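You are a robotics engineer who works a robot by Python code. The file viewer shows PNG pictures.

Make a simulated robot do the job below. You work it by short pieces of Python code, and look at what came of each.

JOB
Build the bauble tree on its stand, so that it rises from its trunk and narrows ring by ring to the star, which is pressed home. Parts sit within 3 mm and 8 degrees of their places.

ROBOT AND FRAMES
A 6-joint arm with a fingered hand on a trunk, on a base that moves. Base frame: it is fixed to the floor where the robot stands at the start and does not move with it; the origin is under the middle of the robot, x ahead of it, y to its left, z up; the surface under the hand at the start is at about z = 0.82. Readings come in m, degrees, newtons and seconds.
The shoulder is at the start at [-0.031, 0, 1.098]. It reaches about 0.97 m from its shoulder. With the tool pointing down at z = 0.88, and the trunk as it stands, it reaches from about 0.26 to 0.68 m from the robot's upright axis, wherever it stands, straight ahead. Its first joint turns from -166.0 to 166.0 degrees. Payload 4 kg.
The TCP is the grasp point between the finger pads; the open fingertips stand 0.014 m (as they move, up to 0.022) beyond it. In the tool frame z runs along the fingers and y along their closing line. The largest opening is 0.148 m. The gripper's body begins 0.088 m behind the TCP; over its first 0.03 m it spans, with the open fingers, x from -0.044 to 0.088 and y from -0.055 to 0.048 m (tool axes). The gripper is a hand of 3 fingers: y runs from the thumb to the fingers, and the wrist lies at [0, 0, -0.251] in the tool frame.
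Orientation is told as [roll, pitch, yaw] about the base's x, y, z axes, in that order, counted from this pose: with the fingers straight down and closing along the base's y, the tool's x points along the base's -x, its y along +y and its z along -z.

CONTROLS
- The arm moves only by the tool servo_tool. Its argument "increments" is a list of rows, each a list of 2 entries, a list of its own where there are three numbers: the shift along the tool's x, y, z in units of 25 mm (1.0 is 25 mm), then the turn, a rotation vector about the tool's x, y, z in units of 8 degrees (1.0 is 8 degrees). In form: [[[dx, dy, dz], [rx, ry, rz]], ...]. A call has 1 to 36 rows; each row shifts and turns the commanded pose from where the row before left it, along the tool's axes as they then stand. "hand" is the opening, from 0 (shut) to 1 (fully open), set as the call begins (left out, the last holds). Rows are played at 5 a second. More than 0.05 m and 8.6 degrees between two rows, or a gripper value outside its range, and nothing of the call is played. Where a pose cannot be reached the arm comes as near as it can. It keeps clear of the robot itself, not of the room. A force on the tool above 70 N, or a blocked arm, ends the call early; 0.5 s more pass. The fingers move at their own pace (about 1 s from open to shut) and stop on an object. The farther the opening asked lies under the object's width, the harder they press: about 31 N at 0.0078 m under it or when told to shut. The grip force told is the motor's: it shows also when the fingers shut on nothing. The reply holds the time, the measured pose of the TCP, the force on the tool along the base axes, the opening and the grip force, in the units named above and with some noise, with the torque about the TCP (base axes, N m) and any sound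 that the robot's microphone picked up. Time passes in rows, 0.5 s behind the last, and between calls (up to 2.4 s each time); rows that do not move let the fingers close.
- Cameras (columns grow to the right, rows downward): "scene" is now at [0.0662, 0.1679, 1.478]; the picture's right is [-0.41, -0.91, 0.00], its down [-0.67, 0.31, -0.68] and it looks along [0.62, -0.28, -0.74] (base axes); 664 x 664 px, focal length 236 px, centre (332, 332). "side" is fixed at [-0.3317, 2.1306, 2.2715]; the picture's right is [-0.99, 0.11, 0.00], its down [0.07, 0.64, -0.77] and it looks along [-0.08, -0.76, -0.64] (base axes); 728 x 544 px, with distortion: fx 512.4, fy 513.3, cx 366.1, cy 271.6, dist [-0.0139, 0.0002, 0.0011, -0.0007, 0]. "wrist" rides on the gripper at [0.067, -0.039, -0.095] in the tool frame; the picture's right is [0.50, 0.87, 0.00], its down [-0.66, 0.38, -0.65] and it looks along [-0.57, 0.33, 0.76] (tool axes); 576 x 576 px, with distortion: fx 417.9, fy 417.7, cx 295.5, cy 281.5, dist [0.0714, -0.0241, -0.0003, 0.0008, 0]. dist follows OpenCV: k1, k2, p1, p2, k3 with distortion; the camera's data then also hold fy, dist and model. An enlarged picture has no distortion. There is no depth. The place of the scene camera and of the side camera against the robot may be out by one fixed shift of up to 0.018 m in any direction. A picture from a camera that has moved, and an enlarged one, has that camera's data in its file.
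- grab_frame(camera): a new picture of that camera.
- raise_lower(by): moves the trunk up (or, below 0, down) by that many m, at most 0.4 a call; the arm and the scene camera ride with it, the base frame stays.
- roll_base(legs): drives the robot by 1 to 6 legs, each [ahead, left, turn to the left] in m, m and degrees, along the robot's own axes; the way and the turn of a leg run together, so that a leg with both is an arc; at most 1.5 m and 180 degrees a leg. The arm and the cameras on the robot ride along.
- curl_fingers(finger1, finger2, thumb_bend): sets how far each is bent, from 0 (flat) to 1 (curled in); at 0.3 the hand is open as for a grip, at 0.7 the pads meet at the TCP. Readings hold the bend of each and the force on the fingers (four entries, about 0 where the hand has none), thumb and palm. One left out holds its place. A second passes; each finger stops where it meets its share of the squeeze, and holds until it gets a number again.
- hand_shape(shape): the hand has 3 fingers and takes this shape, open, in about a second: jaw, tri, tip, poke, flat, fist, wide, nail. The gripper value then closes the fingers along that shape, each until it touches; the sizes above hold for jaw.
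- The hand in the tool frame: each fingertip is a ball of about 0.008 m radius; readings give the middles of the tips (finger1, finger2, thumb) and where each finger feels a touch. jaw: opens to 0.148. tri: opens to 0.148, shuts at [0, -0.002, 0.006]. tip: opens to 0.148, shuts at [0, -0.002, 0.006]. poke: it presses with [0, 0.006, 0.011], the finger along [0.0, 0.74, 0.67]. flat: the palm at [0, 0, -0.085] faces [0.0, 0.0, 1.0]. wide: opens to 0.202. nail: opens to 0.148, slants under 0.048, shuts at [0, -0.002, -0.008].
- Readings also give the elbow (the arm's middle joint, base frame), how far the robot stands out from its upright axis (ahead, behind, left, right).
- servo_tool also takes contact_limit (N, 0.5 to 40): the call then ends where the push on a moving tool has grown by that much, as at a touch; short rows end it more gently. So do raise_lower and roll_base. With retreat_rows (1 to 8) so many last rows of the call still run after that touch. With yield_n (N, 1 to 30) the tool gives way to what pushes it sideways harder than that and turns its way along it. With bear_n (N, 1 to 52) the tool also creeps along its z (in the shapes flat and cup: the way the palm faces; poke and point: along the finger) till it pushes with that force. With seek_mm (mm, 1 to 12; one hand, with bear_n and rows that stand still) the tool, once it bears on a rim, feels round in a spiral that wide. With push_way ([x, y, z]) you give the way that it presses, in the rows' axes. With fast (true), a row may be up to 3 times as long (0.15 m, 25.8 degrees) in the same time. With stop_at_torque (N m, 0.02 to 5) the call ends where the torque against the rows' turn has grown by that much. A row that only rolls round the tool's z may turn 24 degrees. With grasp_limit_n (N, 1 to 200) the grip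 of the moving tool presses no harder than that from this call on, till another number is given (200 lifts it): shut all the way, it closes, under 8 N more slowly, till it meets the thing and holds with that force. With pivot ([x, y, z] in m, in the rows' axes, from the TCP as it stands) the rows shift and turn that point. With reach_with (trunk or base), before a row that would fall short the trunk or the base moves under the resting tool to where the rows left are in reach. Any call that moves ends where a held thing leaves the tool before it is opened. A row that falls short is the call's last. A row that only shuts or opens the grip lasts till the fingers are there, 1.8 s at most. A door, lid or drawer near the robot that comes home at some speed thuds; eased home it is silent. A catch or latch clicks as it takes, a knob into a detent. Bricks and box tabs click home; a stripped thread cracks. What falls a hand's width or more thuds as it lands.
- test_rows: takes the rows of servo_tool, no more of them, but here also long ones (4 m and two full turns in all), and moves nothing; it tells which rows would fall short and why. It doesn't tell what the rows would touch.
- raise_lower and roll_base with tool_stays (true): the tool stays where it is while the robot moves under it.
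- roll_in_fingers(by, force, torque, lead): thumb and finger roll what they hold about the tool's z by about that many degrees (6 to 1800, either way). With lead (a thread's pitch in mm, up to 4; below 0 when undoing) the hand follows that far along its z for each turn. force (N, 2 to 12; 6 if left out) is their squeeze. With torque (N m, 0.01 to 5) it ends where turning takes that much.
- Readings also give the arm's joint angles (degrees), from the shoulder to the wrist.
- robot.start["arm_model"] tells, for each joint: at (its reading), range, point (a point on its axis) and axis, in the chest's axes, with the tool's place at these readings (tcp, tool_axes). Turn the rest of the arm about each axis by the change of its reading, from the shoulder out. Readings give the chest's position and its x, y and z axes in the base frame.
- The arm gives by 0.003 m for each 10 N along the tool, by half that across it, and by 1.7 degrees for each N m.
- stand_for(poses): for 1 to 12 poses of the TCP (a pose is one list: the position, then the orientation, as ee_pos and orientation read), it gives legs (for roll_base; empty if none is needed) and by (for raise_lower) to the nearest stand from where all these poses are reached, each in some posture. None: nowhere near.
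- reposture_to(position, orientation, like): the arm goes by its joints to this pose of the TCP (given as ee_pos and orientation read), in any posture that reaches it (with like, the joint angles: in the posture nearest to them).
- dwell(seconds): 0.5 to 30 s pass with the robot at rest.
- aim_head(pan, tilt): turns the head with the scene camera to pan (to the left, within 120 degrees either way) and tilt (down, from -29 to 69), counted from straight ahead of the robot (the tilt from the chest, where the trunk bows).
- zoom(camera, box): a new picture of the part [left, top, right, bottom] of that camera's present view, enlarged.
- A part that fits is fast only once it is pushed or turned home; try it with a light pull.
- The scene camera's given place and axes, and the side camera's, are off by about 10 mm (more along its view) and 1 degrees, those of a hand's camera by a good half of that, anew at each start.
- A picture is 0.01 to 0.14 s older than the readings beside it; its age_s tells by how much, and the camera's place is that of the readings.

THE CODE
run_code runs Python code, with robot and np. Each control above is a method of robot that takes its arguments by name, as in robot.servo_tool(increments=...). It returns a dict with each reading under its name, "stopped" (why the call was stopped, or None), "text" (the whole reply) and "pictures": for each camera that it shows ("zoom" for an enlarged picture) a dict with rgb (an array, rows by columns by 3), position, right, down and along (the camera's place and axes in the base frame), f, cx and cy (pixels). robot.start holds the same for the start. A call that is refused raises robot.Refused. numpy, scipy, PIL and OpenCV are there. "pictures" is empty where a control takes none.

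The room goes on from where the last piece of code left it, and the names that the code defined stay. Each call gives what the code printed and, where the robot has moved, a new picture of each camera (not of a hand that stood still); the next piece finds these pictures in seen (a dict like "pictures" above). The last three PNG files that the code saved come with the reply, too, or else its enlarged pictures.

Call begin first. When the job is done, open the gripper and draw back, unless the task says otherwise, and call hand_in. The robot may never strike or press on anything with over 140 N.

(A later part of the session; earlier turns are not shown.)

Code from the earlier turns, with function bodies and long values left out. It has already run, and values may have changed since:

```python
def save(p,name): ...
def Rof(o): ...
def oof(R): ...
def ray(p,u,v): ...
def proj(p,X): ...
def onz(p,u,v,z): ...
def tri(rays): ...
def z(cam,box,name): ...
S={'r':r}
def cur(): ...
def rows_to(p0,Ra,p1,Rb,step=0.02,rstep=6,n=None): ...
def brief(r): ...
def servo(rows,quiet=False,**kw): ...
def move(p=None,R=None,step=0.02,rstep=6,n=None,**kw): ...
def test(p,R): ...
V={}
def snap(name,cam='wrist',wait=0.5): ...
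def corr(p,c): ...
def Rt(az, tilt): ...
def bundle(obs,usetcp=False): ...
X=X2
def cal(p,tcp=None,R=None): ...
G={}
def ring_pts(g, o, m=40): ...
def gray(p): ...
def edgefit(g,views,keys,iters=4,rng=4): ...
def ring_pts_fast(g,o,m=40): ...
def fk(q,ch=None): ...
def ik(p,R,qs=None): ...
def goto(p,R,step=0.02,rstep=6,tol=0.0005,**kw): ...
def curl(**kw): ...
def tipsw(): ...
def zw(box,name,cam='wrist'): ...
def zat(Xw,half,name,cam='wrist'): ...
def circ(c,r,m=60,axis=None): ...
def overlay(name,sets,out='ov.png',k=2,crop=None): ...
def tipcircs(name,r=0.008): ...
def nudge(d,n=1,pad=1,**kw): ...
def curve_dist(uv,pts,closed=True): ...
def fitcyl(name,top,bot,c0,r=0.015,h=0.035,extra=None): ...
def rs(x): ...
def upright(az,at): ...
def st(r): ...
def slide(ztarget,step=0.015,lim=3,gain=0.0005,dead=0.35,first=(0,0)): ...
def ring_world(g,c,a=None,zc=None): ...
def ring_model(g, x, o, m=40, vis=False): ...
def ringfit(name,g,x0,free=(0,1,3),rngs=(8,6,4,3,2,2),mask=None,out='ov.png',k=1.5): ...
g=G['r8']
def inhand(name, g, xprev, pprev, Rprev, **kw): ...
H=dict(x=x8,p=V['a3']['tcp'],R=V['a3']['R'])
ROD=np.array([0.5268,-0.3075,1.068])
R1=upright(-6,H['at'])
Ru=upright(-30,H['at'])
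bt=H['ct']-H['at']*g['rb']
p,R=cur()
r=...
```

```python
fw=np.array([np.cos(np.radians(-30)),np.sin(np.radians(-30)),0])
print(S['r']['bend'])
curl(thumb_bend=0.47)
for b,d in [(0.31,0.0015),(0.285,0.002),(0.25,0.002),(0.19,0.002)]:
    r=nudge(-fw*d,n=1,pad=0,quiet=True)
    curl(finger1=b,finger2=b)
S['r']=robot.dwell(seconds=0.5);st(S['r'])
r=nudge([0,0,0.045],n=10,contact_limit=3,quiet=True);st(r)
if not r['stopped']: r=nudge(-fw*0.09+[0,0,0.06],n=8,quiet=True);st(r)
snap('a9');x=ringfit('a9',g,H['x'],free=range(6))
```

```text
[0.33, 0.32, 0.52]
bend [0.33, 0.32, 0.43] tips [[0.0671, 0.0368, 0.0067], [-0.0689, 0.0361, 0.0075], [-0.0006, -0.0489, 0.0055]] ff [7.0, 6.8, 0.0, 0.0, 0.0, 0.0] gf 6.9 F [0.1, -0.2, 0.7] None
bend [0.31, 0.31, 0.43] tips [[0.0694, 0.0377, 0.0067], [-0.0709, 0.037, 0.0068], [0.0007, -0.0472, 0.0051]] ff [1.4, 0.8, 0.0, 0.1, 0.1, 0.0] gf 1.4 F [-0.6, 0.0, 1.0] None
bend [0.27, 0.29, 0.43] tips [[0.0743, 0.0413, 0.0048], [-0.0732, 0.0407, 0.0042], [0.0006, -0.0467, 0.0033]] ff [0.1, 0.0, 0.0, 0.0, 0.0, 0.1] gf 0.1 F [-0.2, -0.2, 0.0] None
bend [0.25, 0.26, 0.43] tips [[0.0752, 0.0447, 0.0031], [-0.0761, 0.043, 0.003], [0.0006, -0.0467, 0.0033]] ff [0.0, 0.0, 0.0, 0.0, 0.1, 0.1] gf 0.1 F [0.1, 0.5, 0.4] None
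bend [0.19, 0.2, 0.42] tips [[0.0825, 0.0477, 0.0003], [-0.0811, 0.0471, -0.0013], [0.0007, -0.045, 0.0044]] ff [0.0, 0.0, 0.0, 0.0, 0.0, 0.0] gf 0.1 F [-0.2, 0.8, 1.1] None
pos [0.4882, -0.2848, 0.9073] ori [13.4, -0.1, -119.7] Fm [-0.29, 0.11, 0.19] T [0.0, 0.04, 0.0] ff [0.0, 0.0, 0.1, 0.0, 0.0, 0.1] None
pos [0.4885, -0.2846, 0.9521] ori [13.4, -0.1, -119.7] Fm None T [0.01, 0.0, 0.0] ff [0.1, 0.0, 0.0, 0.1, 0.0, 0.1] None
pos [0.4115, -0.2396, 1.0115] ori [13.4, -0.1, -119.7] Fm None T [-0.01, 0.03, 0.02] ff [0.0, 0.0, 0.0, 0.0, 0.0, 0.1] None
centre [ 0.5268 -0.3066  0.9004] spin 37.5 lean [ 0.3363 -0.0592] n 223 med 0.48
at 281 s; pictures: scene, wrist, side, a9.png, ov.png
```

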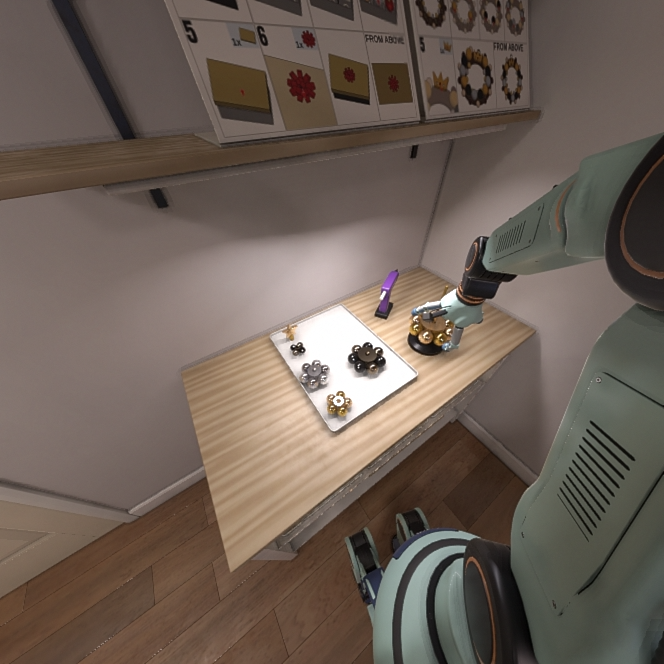

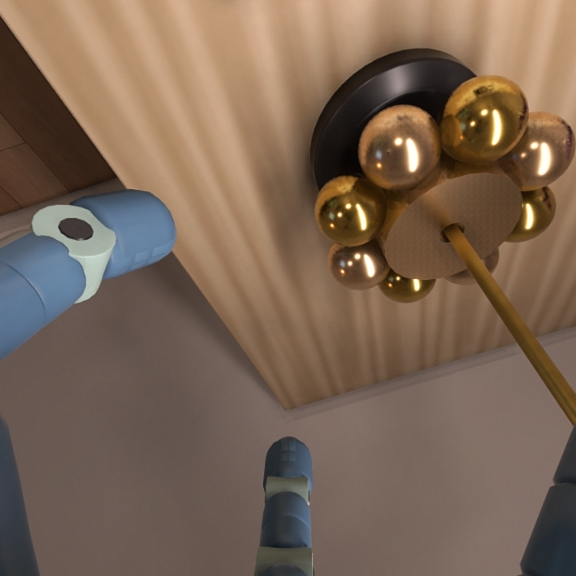

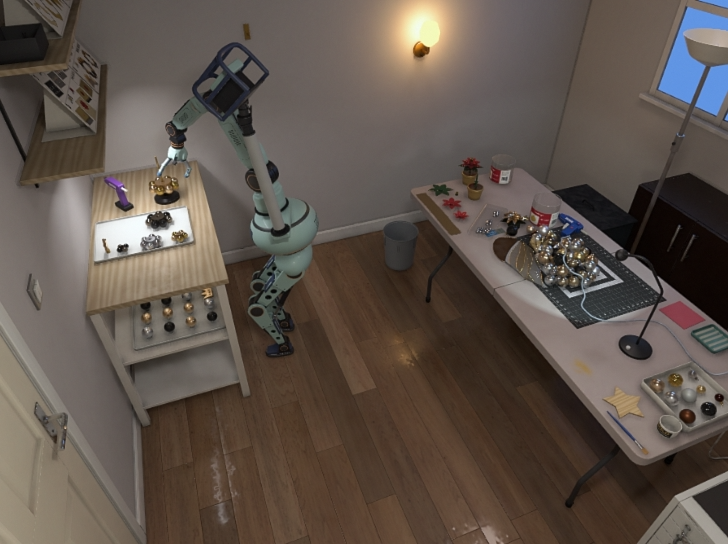

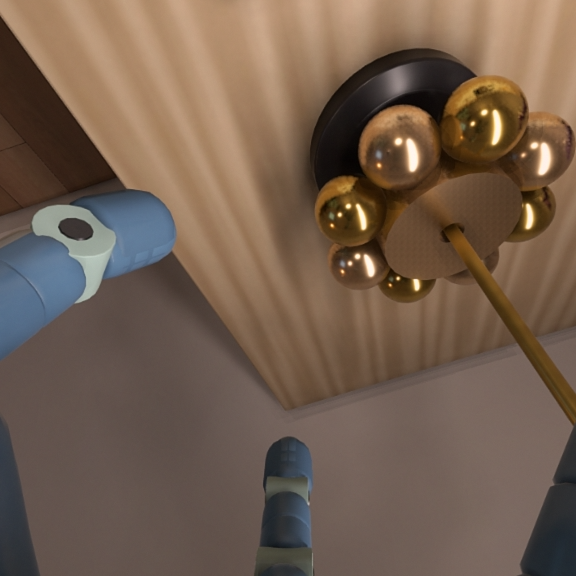

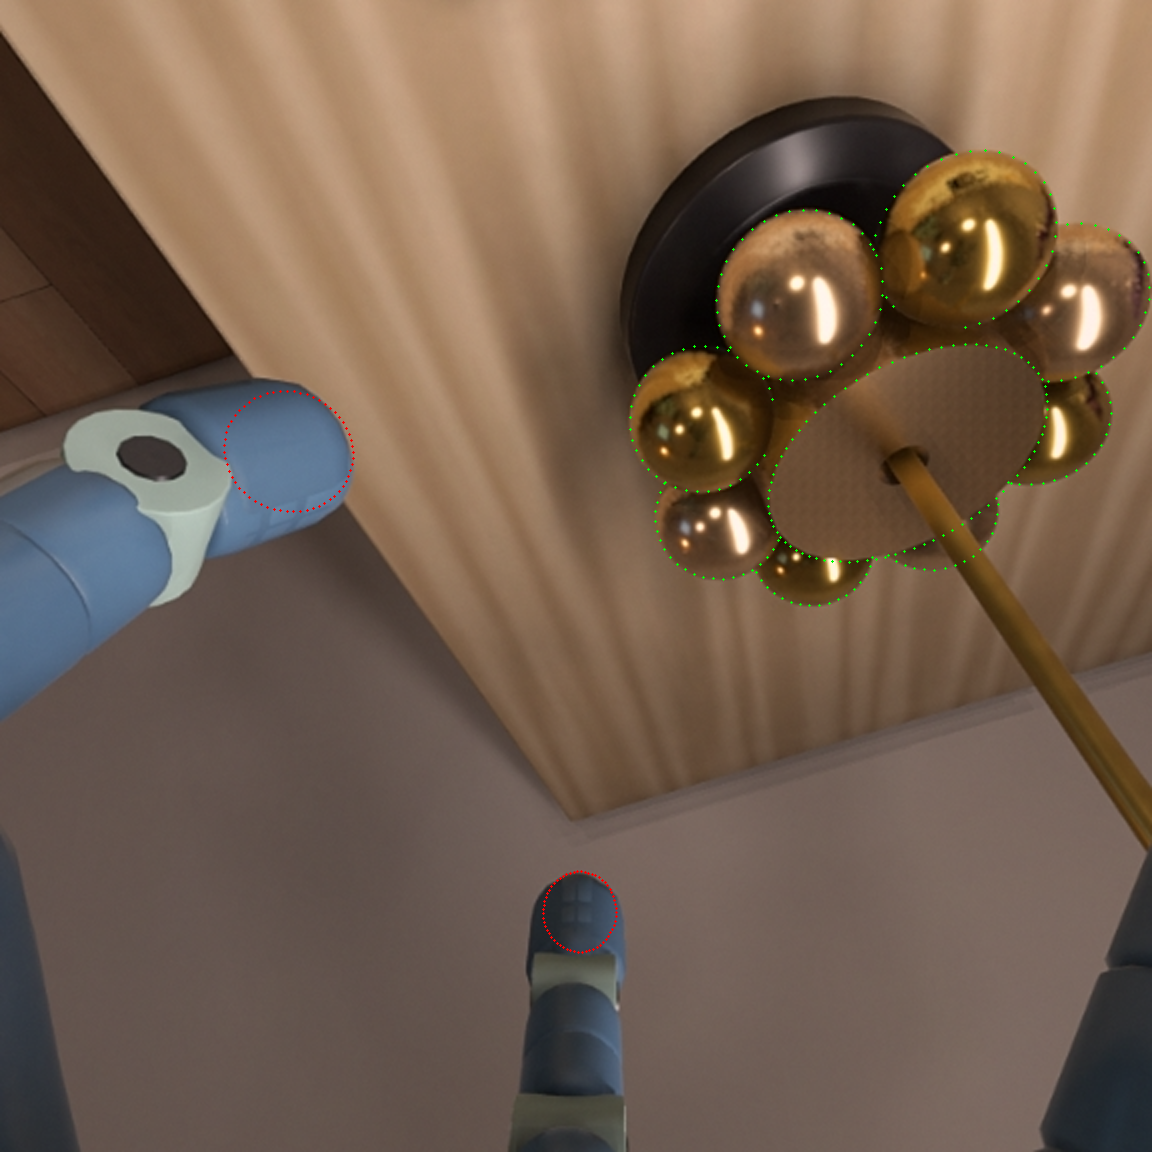

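```python
g=G['r7'];az=-0.6;Rg=Rt(az,11);fw=np.array([np.cos(np.radians(az)),np.sin(np.radians(az)),0])
curl(finger1=0.32,finger2=0.32,thumb_bend=0.51)
move([0.42,-0.12,1.0],Rt(-10,11),quiet=True)
At=np.array([-0.001,0.0462,0.006]);Aw=np.array([*X['r7'][:2],g['zc']+0.004+0.0025])
goto(Aw+[0,0,0.06]-fw*0.008-Rg@At,Rg,step=0.015)
snap('b1');x7=ringfit('b1',g,[*X['r7'][:2],g['zc'],g['a'],0,0]);x7b=ringfit('b1',g,x7,free=range(6));print(S['r']['fingertips'],S['r']['joint angles'])
```

```text
bend [0.32, 0.32, 0.51] tips [[0.0683, 0.0391, 0.0053], [-0.0683, 0.0399, 0.0064], [-0.0003, -0.04, 0.0041]] ff [0.0, 0.0, 0.0, 0.1, 0.0, 0.0] gf 0.1 F [-0.9, 0.2, 0.6] None
t 287.3 pos [0.4595, -0.0635, 0.9091] ori [11.0, 0.1, -90.6] F [0.1, 0.0, 0.5] T [0.01, 0.0, -0.01] open 0.0893 gf 0.0 stop None
   >> joints allow a turn about the tool's z of: [180.0, -160.0]
centre [ 0.5131 -0.0662  0.8443] spin 25.0 lean [0. 0.] n 196 med 0.5
centre [ 0.512  -0.0654  0.8455] spin 25.2 lean [0.6296 0.3067] n 224 med 0.56
[[0.0683, 0.0391, 0.0053], [-0.0683, 0.0399, 0.0064], [0.0003, -0.0407, 0.0048]] [8.5, 19.4, 0.0, 115.3, 6.7, 25.6, -13.5]
at 288 s; pictures: scene, wrist, side, b1.png, ov.png
```

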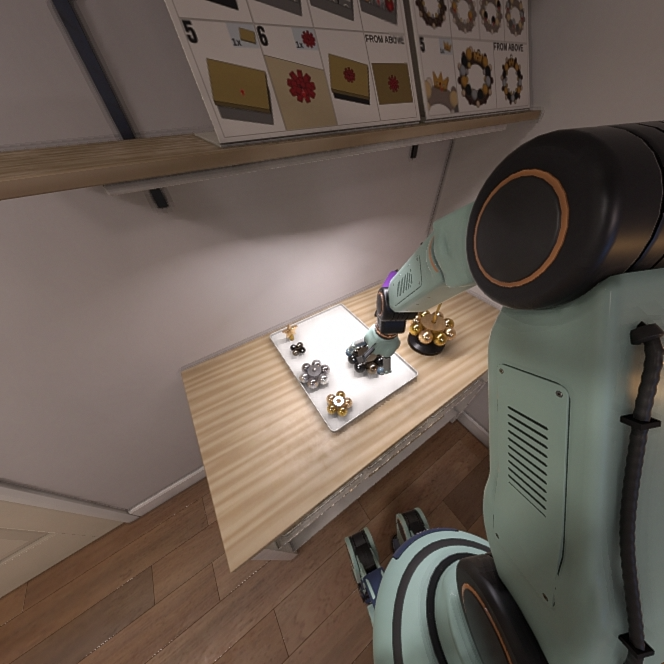

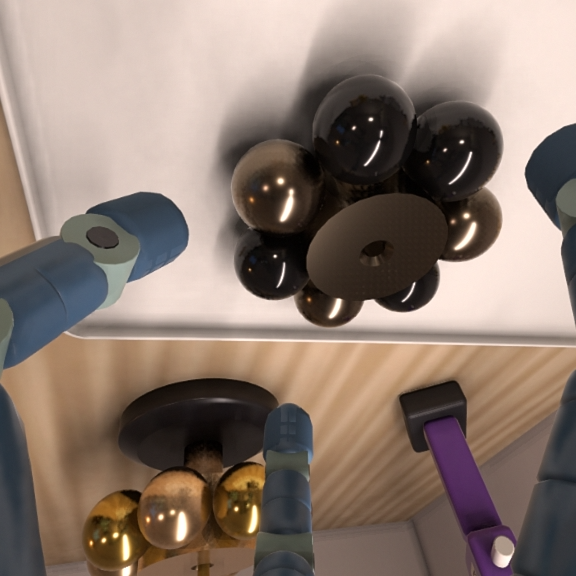

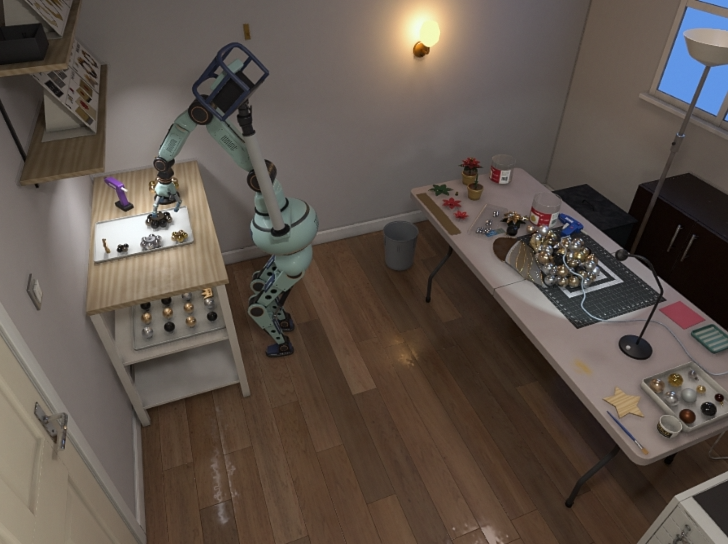

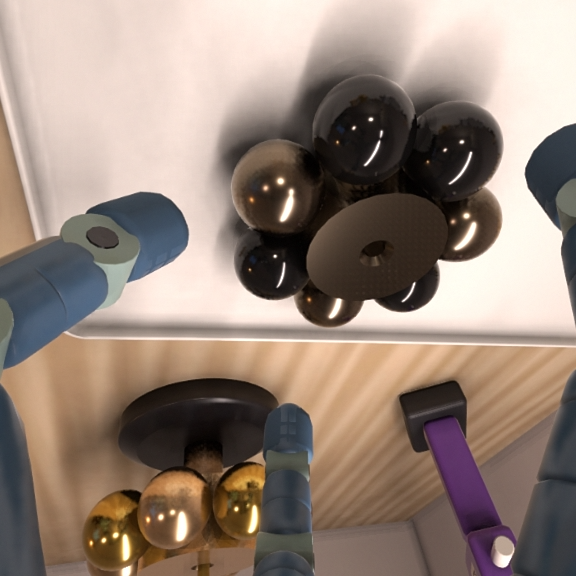

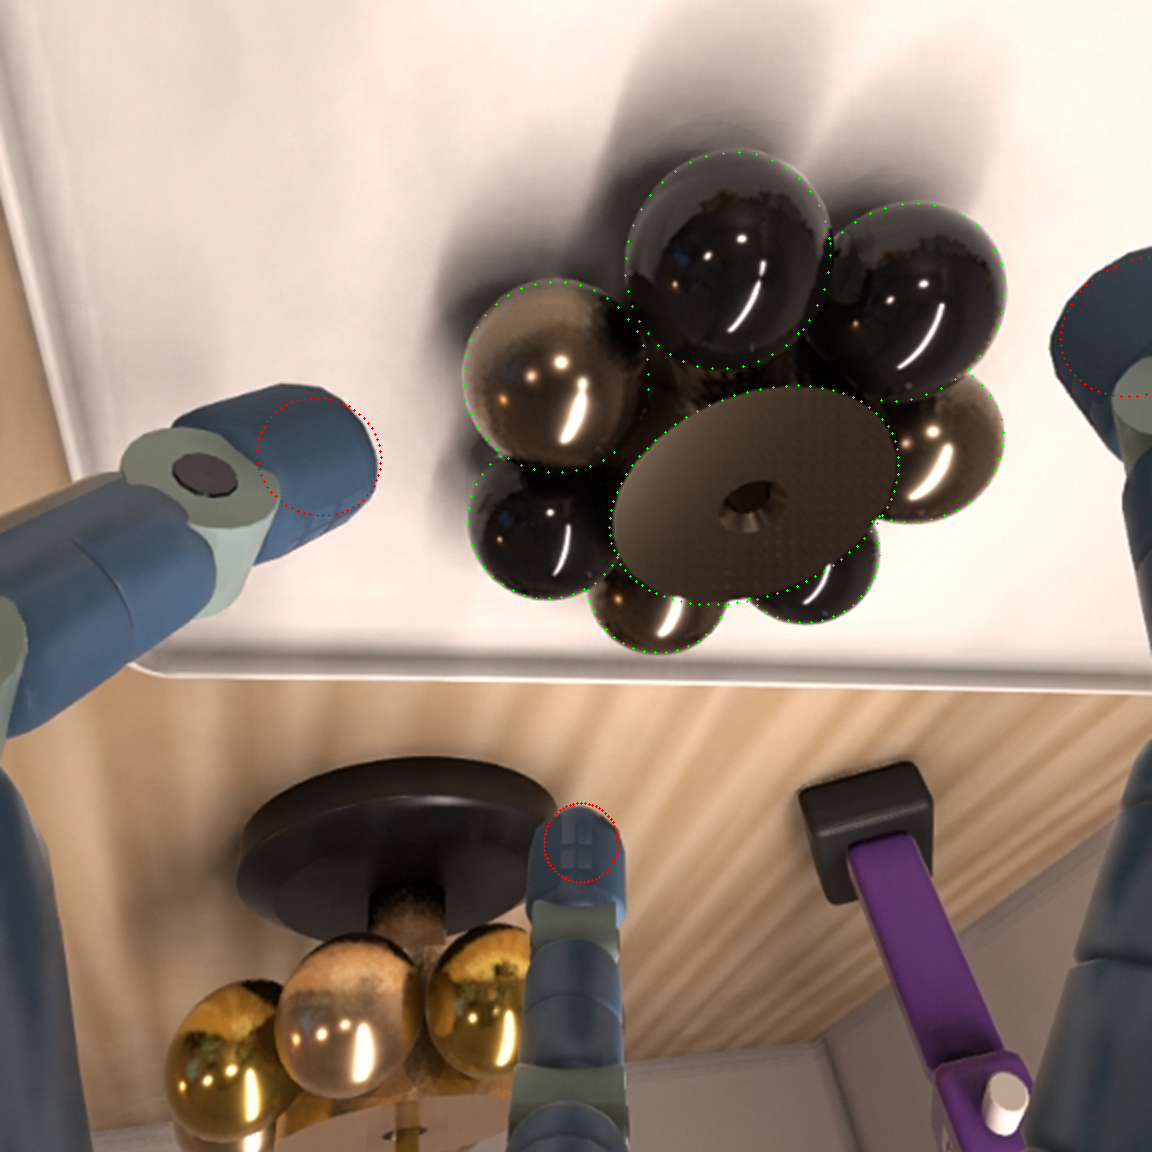

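```python
Aw=np.array([0.5126,-0.0658,g['zc']+0.0055])
r=move(Aw+[0,0,0.025]-fw*0.008-Rg@At,Rg,step=0.008,quiet=True)
r=move(Aw-fw*0.008-Rg@At,Rg,step=0.004,contact_limit=2.5,quiet=True);st(r)
snap('b2');x7=ringfit('b2',g,x7b,free=range(6));print(S['r']['fingertips'],tipsw());p,R=cur();print('centre in tool',R.T@(x7[:3]-p))
B=ring_world(g,x7,x7[3],x7[2]);print([np.sort(np.linalg.norm(B-t,axis=1))[:2]-g['rb']-0.008 for t in tipsw()])
```

```text
pos [0.4579, -0.064, 0.8498] ori [10.9, -0.4, -90.5] Fm None T [-0.01, -0.01, -0.01] ff [0.0, 0.0, 0.0, 0.0, 0.1, 0.0] None
centre [ 0.5114 -0.0656  0.8464] spin 25.4 lean [ 0.2813 -0.0463] n 145 med 0.61
[[0.0683, 0.0391, 0.0053], [-0.0683, 0.0399, 0.0064], [0.0003, -0.0407, 0.0048]] [[ 0.4977  0.0038  0.8517]
 [ 0.4975 -0.1328  0.8517]
 [ 0.4186 -0.0636  0.8376]]
centre in tool [-0.0009  0.0521  0.0137]
[array([0.0082, 0.01  ]), array([0.0064, 0.0084]), array([0.0211, 0.0465])]
at 291 s; pictures: scene, wrist, side, b2.png, ov.png
```

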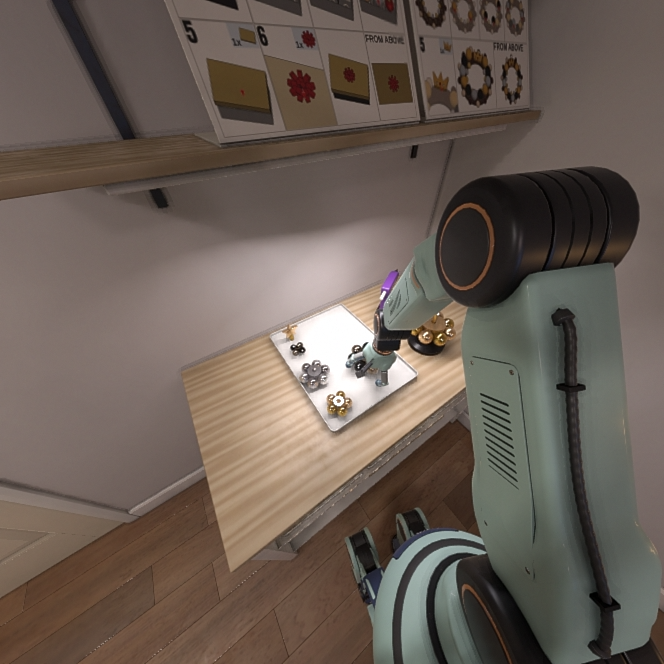

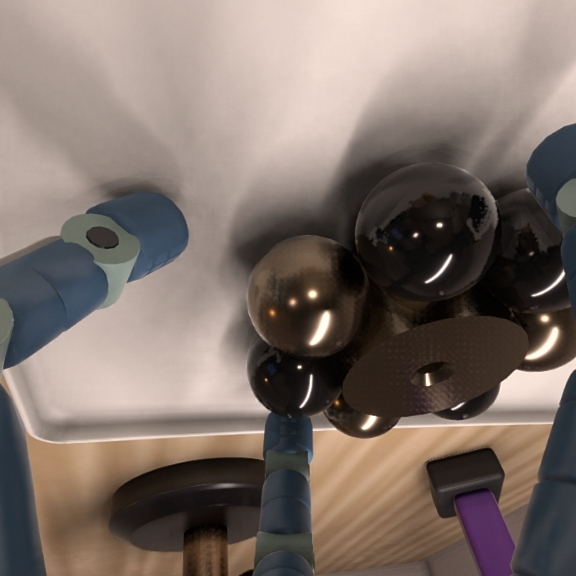

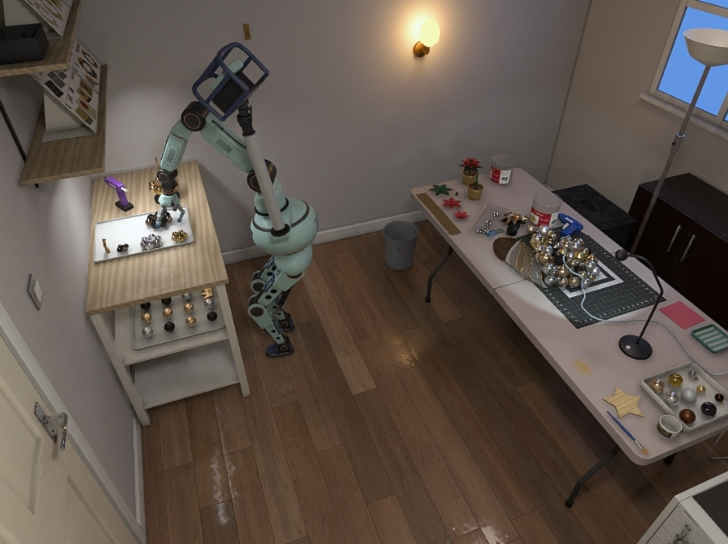

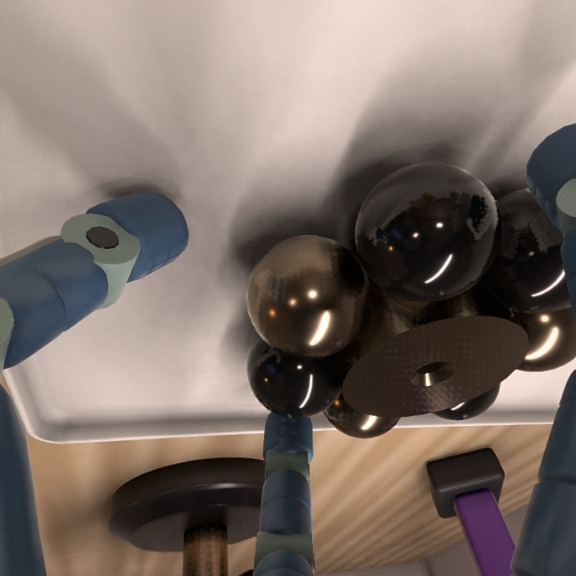

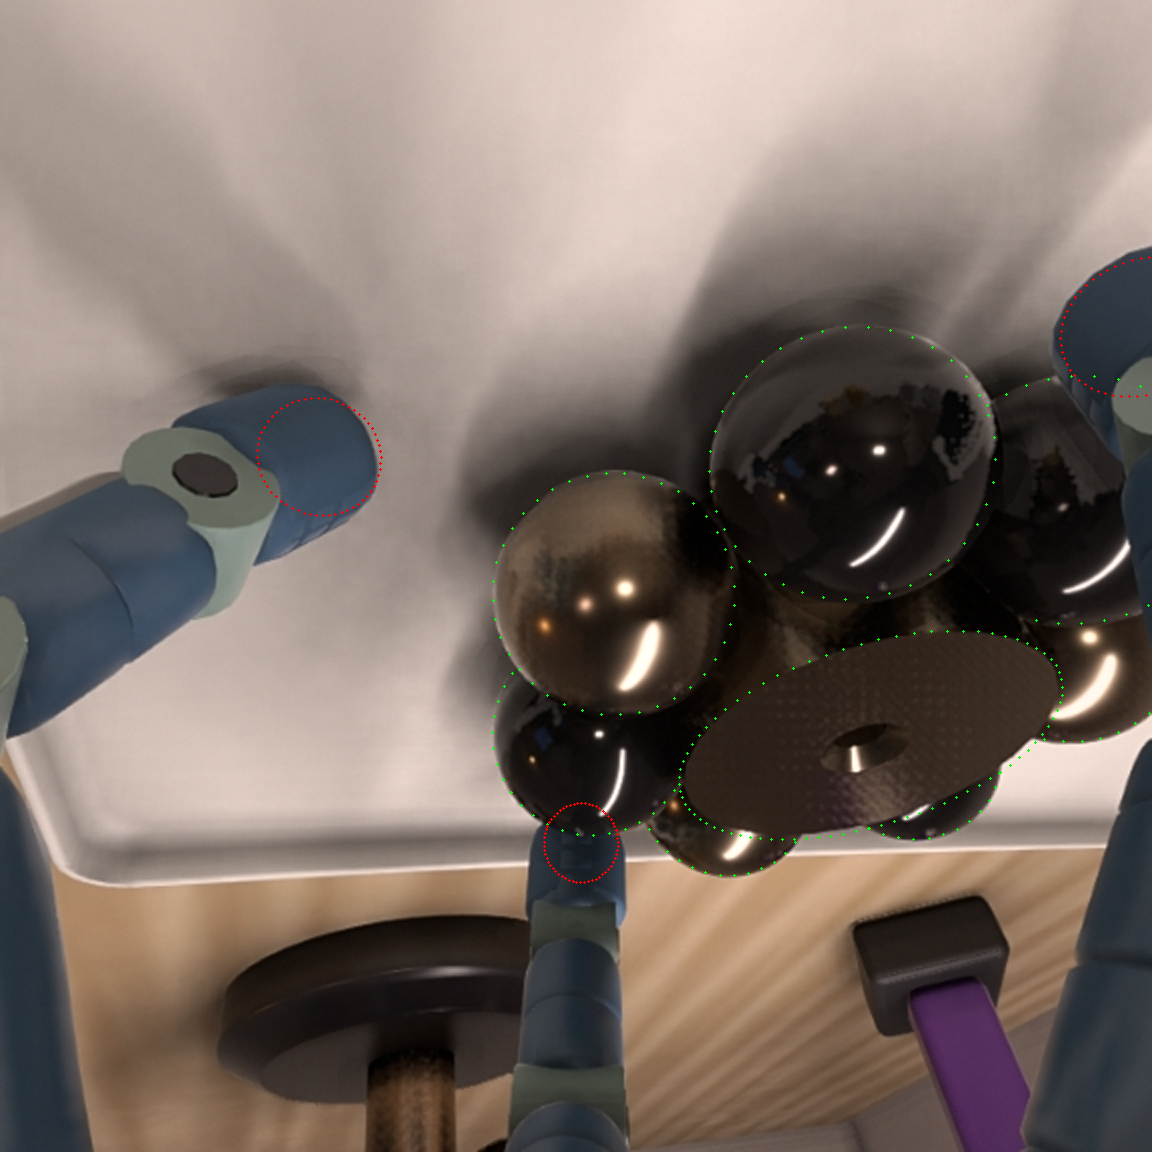

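```python
curl(finger1=0.345,finger2=0.345)
nudge(fw*0.006+[0,0,-0.002],n=2,quiet=True)
curl(finger1=0.37,finger2=0.37)
curl(finger1=0.52,finger2=0.52)
S['r']=robot.dwell(seconds=1);r=S['r'];st(r);print(r['fingertips'],r.get('touch'))
snap('b3');x7=ringfit('b3',g,x7+[-0.003,0,0,0,0,0],free=range(6),rngs=(12,8,6,4,3,2));p,R=cur();print('centre in tool',R.T@(x7[:3]-p))
B=ring_world(g,x7,x7[3],x7[2]);print([np.sort(np.linalg.norm(B-t,axis=1))[:2]-g['rb']-0.008 for t in tipsw()],tipsw())
H=dict(x=x7,p=V['b3']['tcp'],R=V['b3']['R'])
```

```text
bend [0.34, 0.34, 0.51] tips [[0.0643, 0.0373, 0.0063], [-0.0638, 0.0371, 0.007], [0.0003, -0.0407, 0.0048]] ff [0.0, 0.0, 0.0, 0.0, 0.0, 0.0] gf 0.0 F [0.7, -0.3, 0.0] None
bend [0.37, 0.37, 0.51] tips [[0.0606, 0.0344, 0.0061], [-0.0606, 0.0354, 0.0055], [0.0003, -0.0407, 0.0048]] ff [0.0, 0.0, 0.1, 0.1, 1.3, 0.0] gf 0.1 F [-0.4, 0.4, 1.3] None
bend [0.39, 0.39, 0.5] tips [[0.0569, 0.0309, 0.0067], [-0.0568, 0.0311, 0.0071], [0.0004, -0.0429, 0.0044]] ff [5.6, 6.0, 0.1, 0.0, 0.9, 0.0] gf 6.2 F [2.3, 0.2, 3.2] None
pos [0.4644, -0.0635, 0.8472] ori [11.0, -0.4, -90.6] Fm [1.68, -0.04, 2.86] T [-0.01, -0.06, -0.05] ff [5.2, 6.0, 0.1, 0.0, 0.2, 0.0] None
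[[0.0569, 0.0309, 0.0067], [-0.0568, 0.0311, 0.0071], [0.0004, -0.0401, 0.0057]] [[0.0517, 0.0282, 0.0071], [-0.0519, 0.0288, 0.0071], None]
centre [ 0.509  -0.0649  0.8458] spin 25.4 lean [ 0.2958 -0.1384] n 144 med 0.56
centre in tool [-0.0008  0.0434  0.01  ]
[array([-0.0005,  0.0002]), array([-0.0014, -0.0011]), array([0.0139, 0.04  ])] [[ 0.4967 -0.007   0.8462]
 [ 0.4958 -0.1207  0.8467]
 [ 0.4242 -0.063   0.8343]]
at 297 s; pictures: scene, wrist, side, b3.png, ov.png
```

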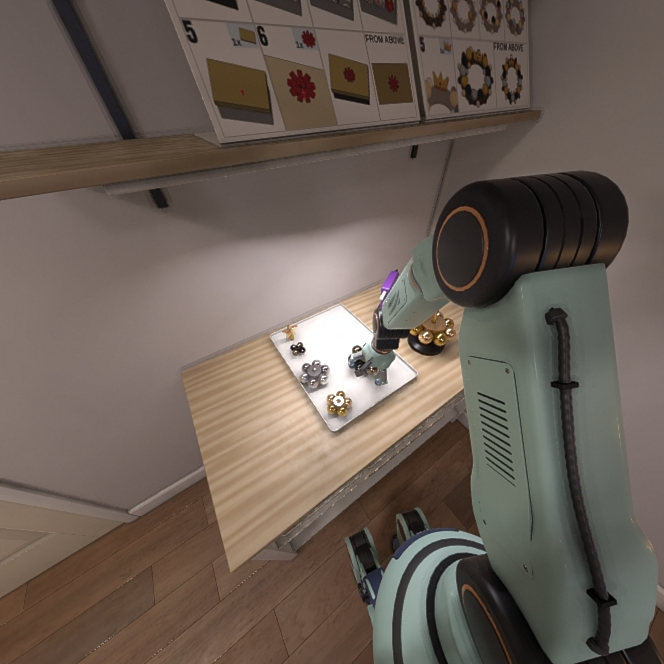

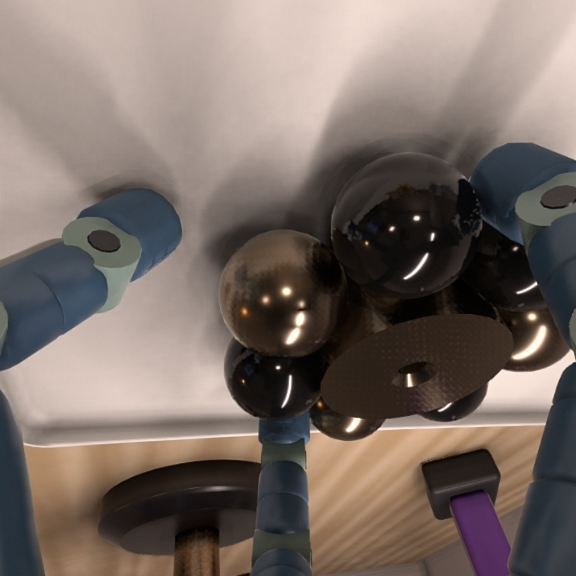

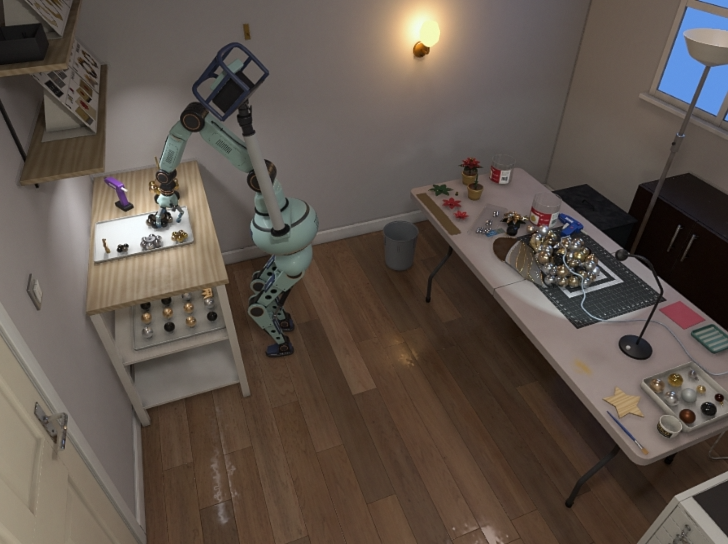

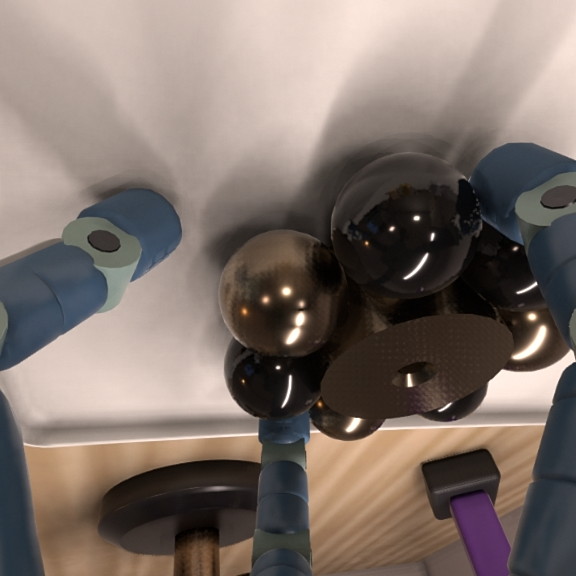

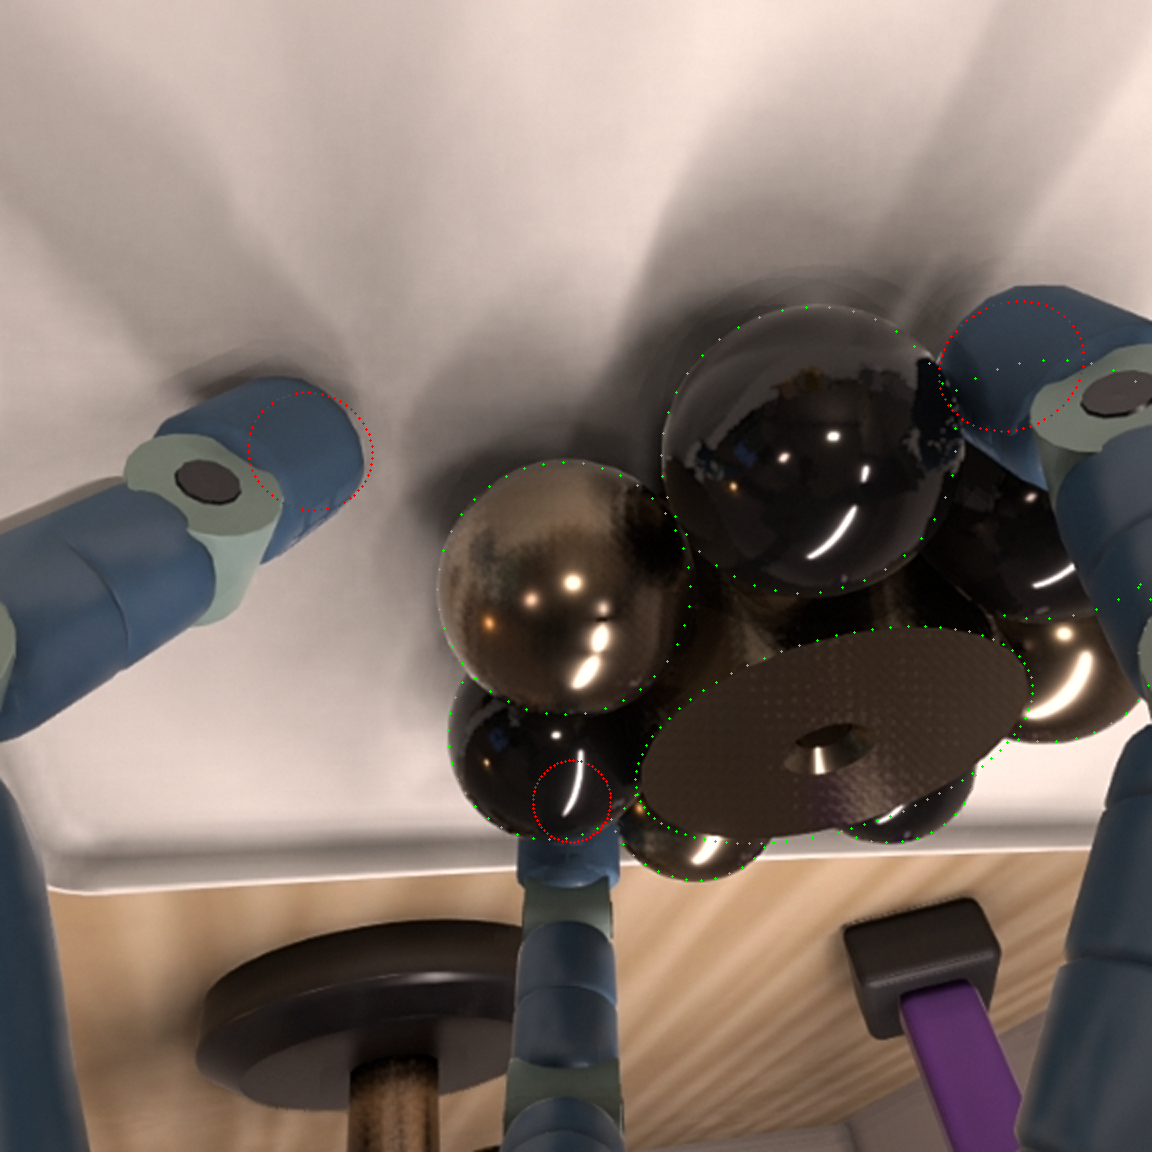

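```python
r=nudge([0,0,0.004],n=2,pad=2,quiet=True);st(r)
for b in [0.56,0.575,0.59,0.6,0.61,0.62]:
    r=curl(thumb_bend=b)
    if r['finger forces'][4]>0.6: break
r=nudge([0,0,0.008],n=2,pad=2,quiet=True);st(r)
snap('b4');x=inhand('b4',g,H['x'],H['p'],H['R']);r=S['r'];st(r);print(r['fingertips'],r.get('touch'))
```

```text
pos [0.4631, -0.0643, 0.8488] ori [11.0, -0.3, -90.6] Fm [-0.39, 0.07, -0.67] T [0.02, 0.03, 0.02] ff [5.6, 5.5, 0.0, 0.0, 0.0, 0.0] None
bend [0.4, 0.4, 0.56] tips [[0.0568, 0.0297, 0.0072], [-0.0569, 0.0296, 0.0073], [-0.0002, -0.0336, 0.0055]] ff [5.6, 5.4, 0.1, 0.0, 0.1, 0.1] gf 5.5 F [-1.1, -0.6, -0.3] None
bend [0.4, 0.4, 0.57] tips [[0.0568, 0.0297, 0.0072], [-0.0569, 0.0296, 0.0073], [-0.0004, -0.0322, 0.0057]] ff [5.6, 5.5, 0.0, 0.0, 0.0, 0.0] gf 6.2 F [0.0, 0.7, -0.7] None
bend [0.4, 0.4, 0.59] tips [[0.0568, 0.0297, 0.0072], [-0.0569, 0.0296, 0.0073], [0.0002, -0.0277, 0.0066]] ff [5.8, 5.7, 0.1, 0.0, 1.0, 0.0] gf 6.3 F [0.6, -0.5, -1.1] None
pos [0.4643, -0.0633, 0.8587] ori [11.1, -0.3, -90.6] Fm [-0.07, 0.01, -0.45] T [-0.03, 0.04, -0.03] ff [5.8, 5.7, 0.1, 0.0, 1.1, 0.0] None
centre [ 0.507  -0.064   0.8564] spin 25.4 lean [0.3228 1.739 ] n 144 med 0.53
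in tool: centre [-0.0002  0.0417  0.0103] axis [-0.0105  0.2206 -0.9753] tilt 12.7 at palm [-0.0012  0.0633 -0.085 ]
pos [0.4641, -0.0633, 0.8586] ori [11.0, -0.3, -90.6] Fm [0.19, -0.25, -0.7] T [0.02, 0.03, 0.02] ff [5.9, 5.7, 0.0, 0.1, 1.2, 0.0] None
[[0.0568, 0.0297, 0.0072], [-0.0569, 0.0296, 0.0073], [0.0002, -0.0277, 0.0066]] [[0.0518, 0.0279, 0.0072], [-0.0516, 0.0284, 0.0078], [0.0002, -0.0217, 0.0048]]
at 302 s; pictures: scene, wrist, side, b4.png, ov.png
```

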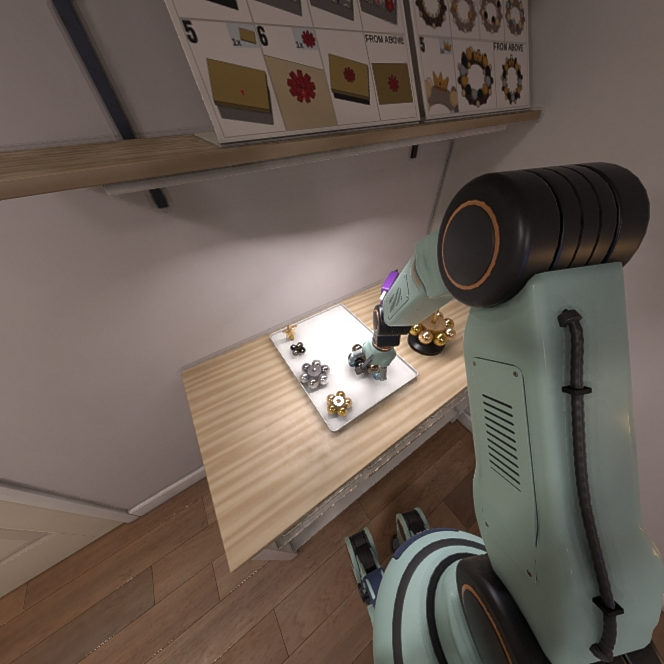

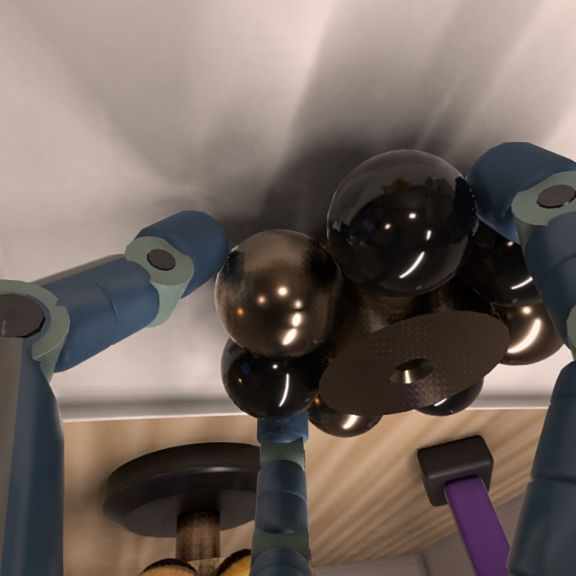

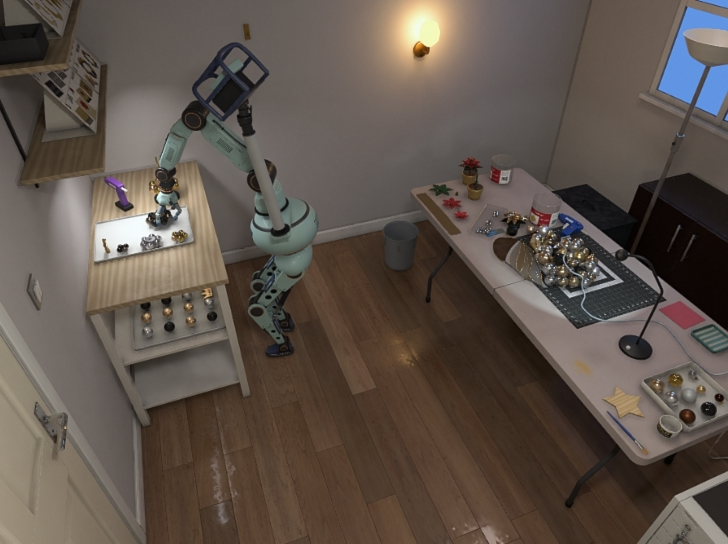

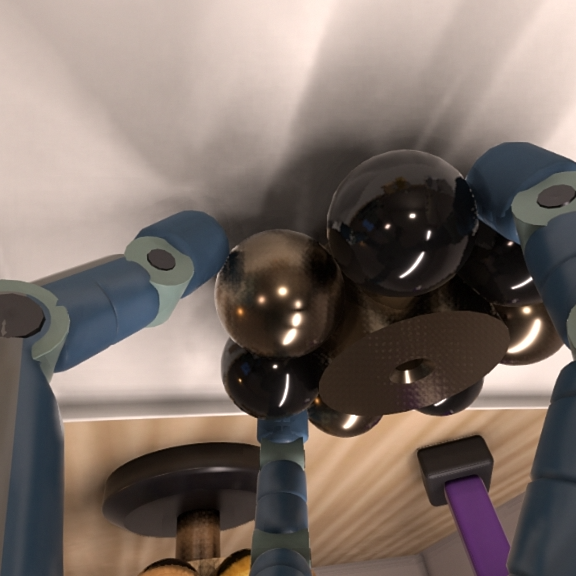

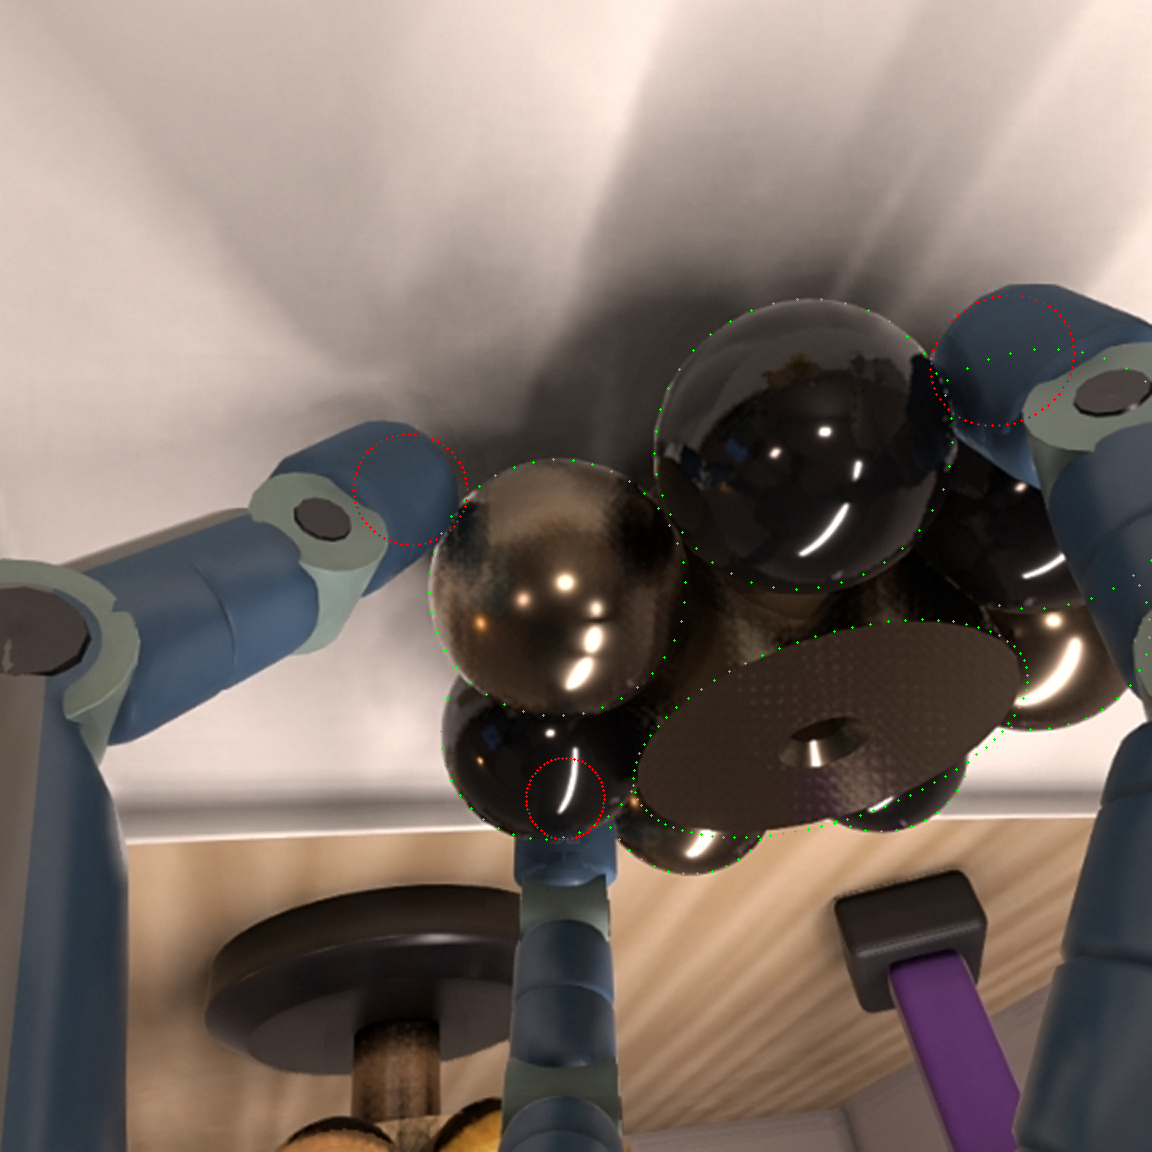

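```python
r=move([0.45,-0.07,0.95],upright(-5,H['at']),step=0.012,quiet=True);st(r)
Ru=upright(-30,H['at'])
if not r['stopped']: r=move([0.43,-0.14,1.12],Ru,step=0.015,quiet=True);st(r)
snap('b5');x=inhand('b5',g,H['x'],H['p'],H['R'])
Ru=upright(-30,H['at']);bt=H['ct']-H['at']*0.0195
if not r['stopped']: r=goto(ROD+[0,0,0.025]-Ru@bt,Ru,step=0.012)
snap('b6');x=inhand('b6',g,H['x'],H['p'],H['R']);bt=H['ct']-H['at']*0.0195
p,R=cur();print('bottom',p+R@bt,R@H['at'],S['r']['joint angles'])
overlay('b6',[np.array([[*ROD[:2],zz] for zz in np.linspace(.9225,1.068,40)]),circ([*ROD[:2],.9225],.0412)],out='ov2.png',k=2)
```

```text
pos [0.4504, -0.0697, 0.9492] ori [12.5, -0.7, -94.8] Fm None T [0.0, 0.01, 0.01] ff [6.0, 5.8, 0.1, 0.0, 1.1, 0.1] None
pos [0.4274, -0.1417, 1.1212] ori [13.0, -0.4, -120.1] Fm None T [0.04, 0.02, 0.01] ff [5.9, 5.9, 0.0, 0.0, 1.1, 0.1] None
centre [ 0.465  -0.1639  1.1204] spin 47.0 lean [0.8756 0.2127] n 129 med 0.42
in tool: centre [-0.0004  0.0422  0.0103] axis [-0.0183  0.2355 -0.9717] tilt 13.6 at palm [-0.0022  0.0653 -0.085 ]
t 311.7 pos [0.49, -0.2865, 1.1119] ori [13.5, -0.6, -119.5] F [0.4, -0.2, -0.8] T [0.05, 0.01, 0.0] open 0.0662 gf 6.5 stop None
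   >> touch: [[0.0518, 0.0288, 0.0066], [-0.0518, 0.0299, 0.007], [0.0002, -0.0203, 0.0048]]
   >> joints allow a turn about the tool's z of: [170.0, -170.0]
centre [ 0.5273 -0.3082  1.1113] spin 47.7 lean [-0.2052 -0.1017] n 136 med 0.43
in tool: centre [-0.0006  0.042   0.011 ] axis [-0.0082  0.2319 -0.9727] tilt 13.4 at palm [-0.0014  0.0649 -0.085 ]
bottom [ 0.5273 -0.3083  1.0918] [-0.0018  0.0036  1.    ] [30.9, 17.5, 0.0, 81.7, 4.7, 59.5, -2.4]
at 312 s; pictures: scene, wrist, side, b6.png, ov.png, ov2.png
```

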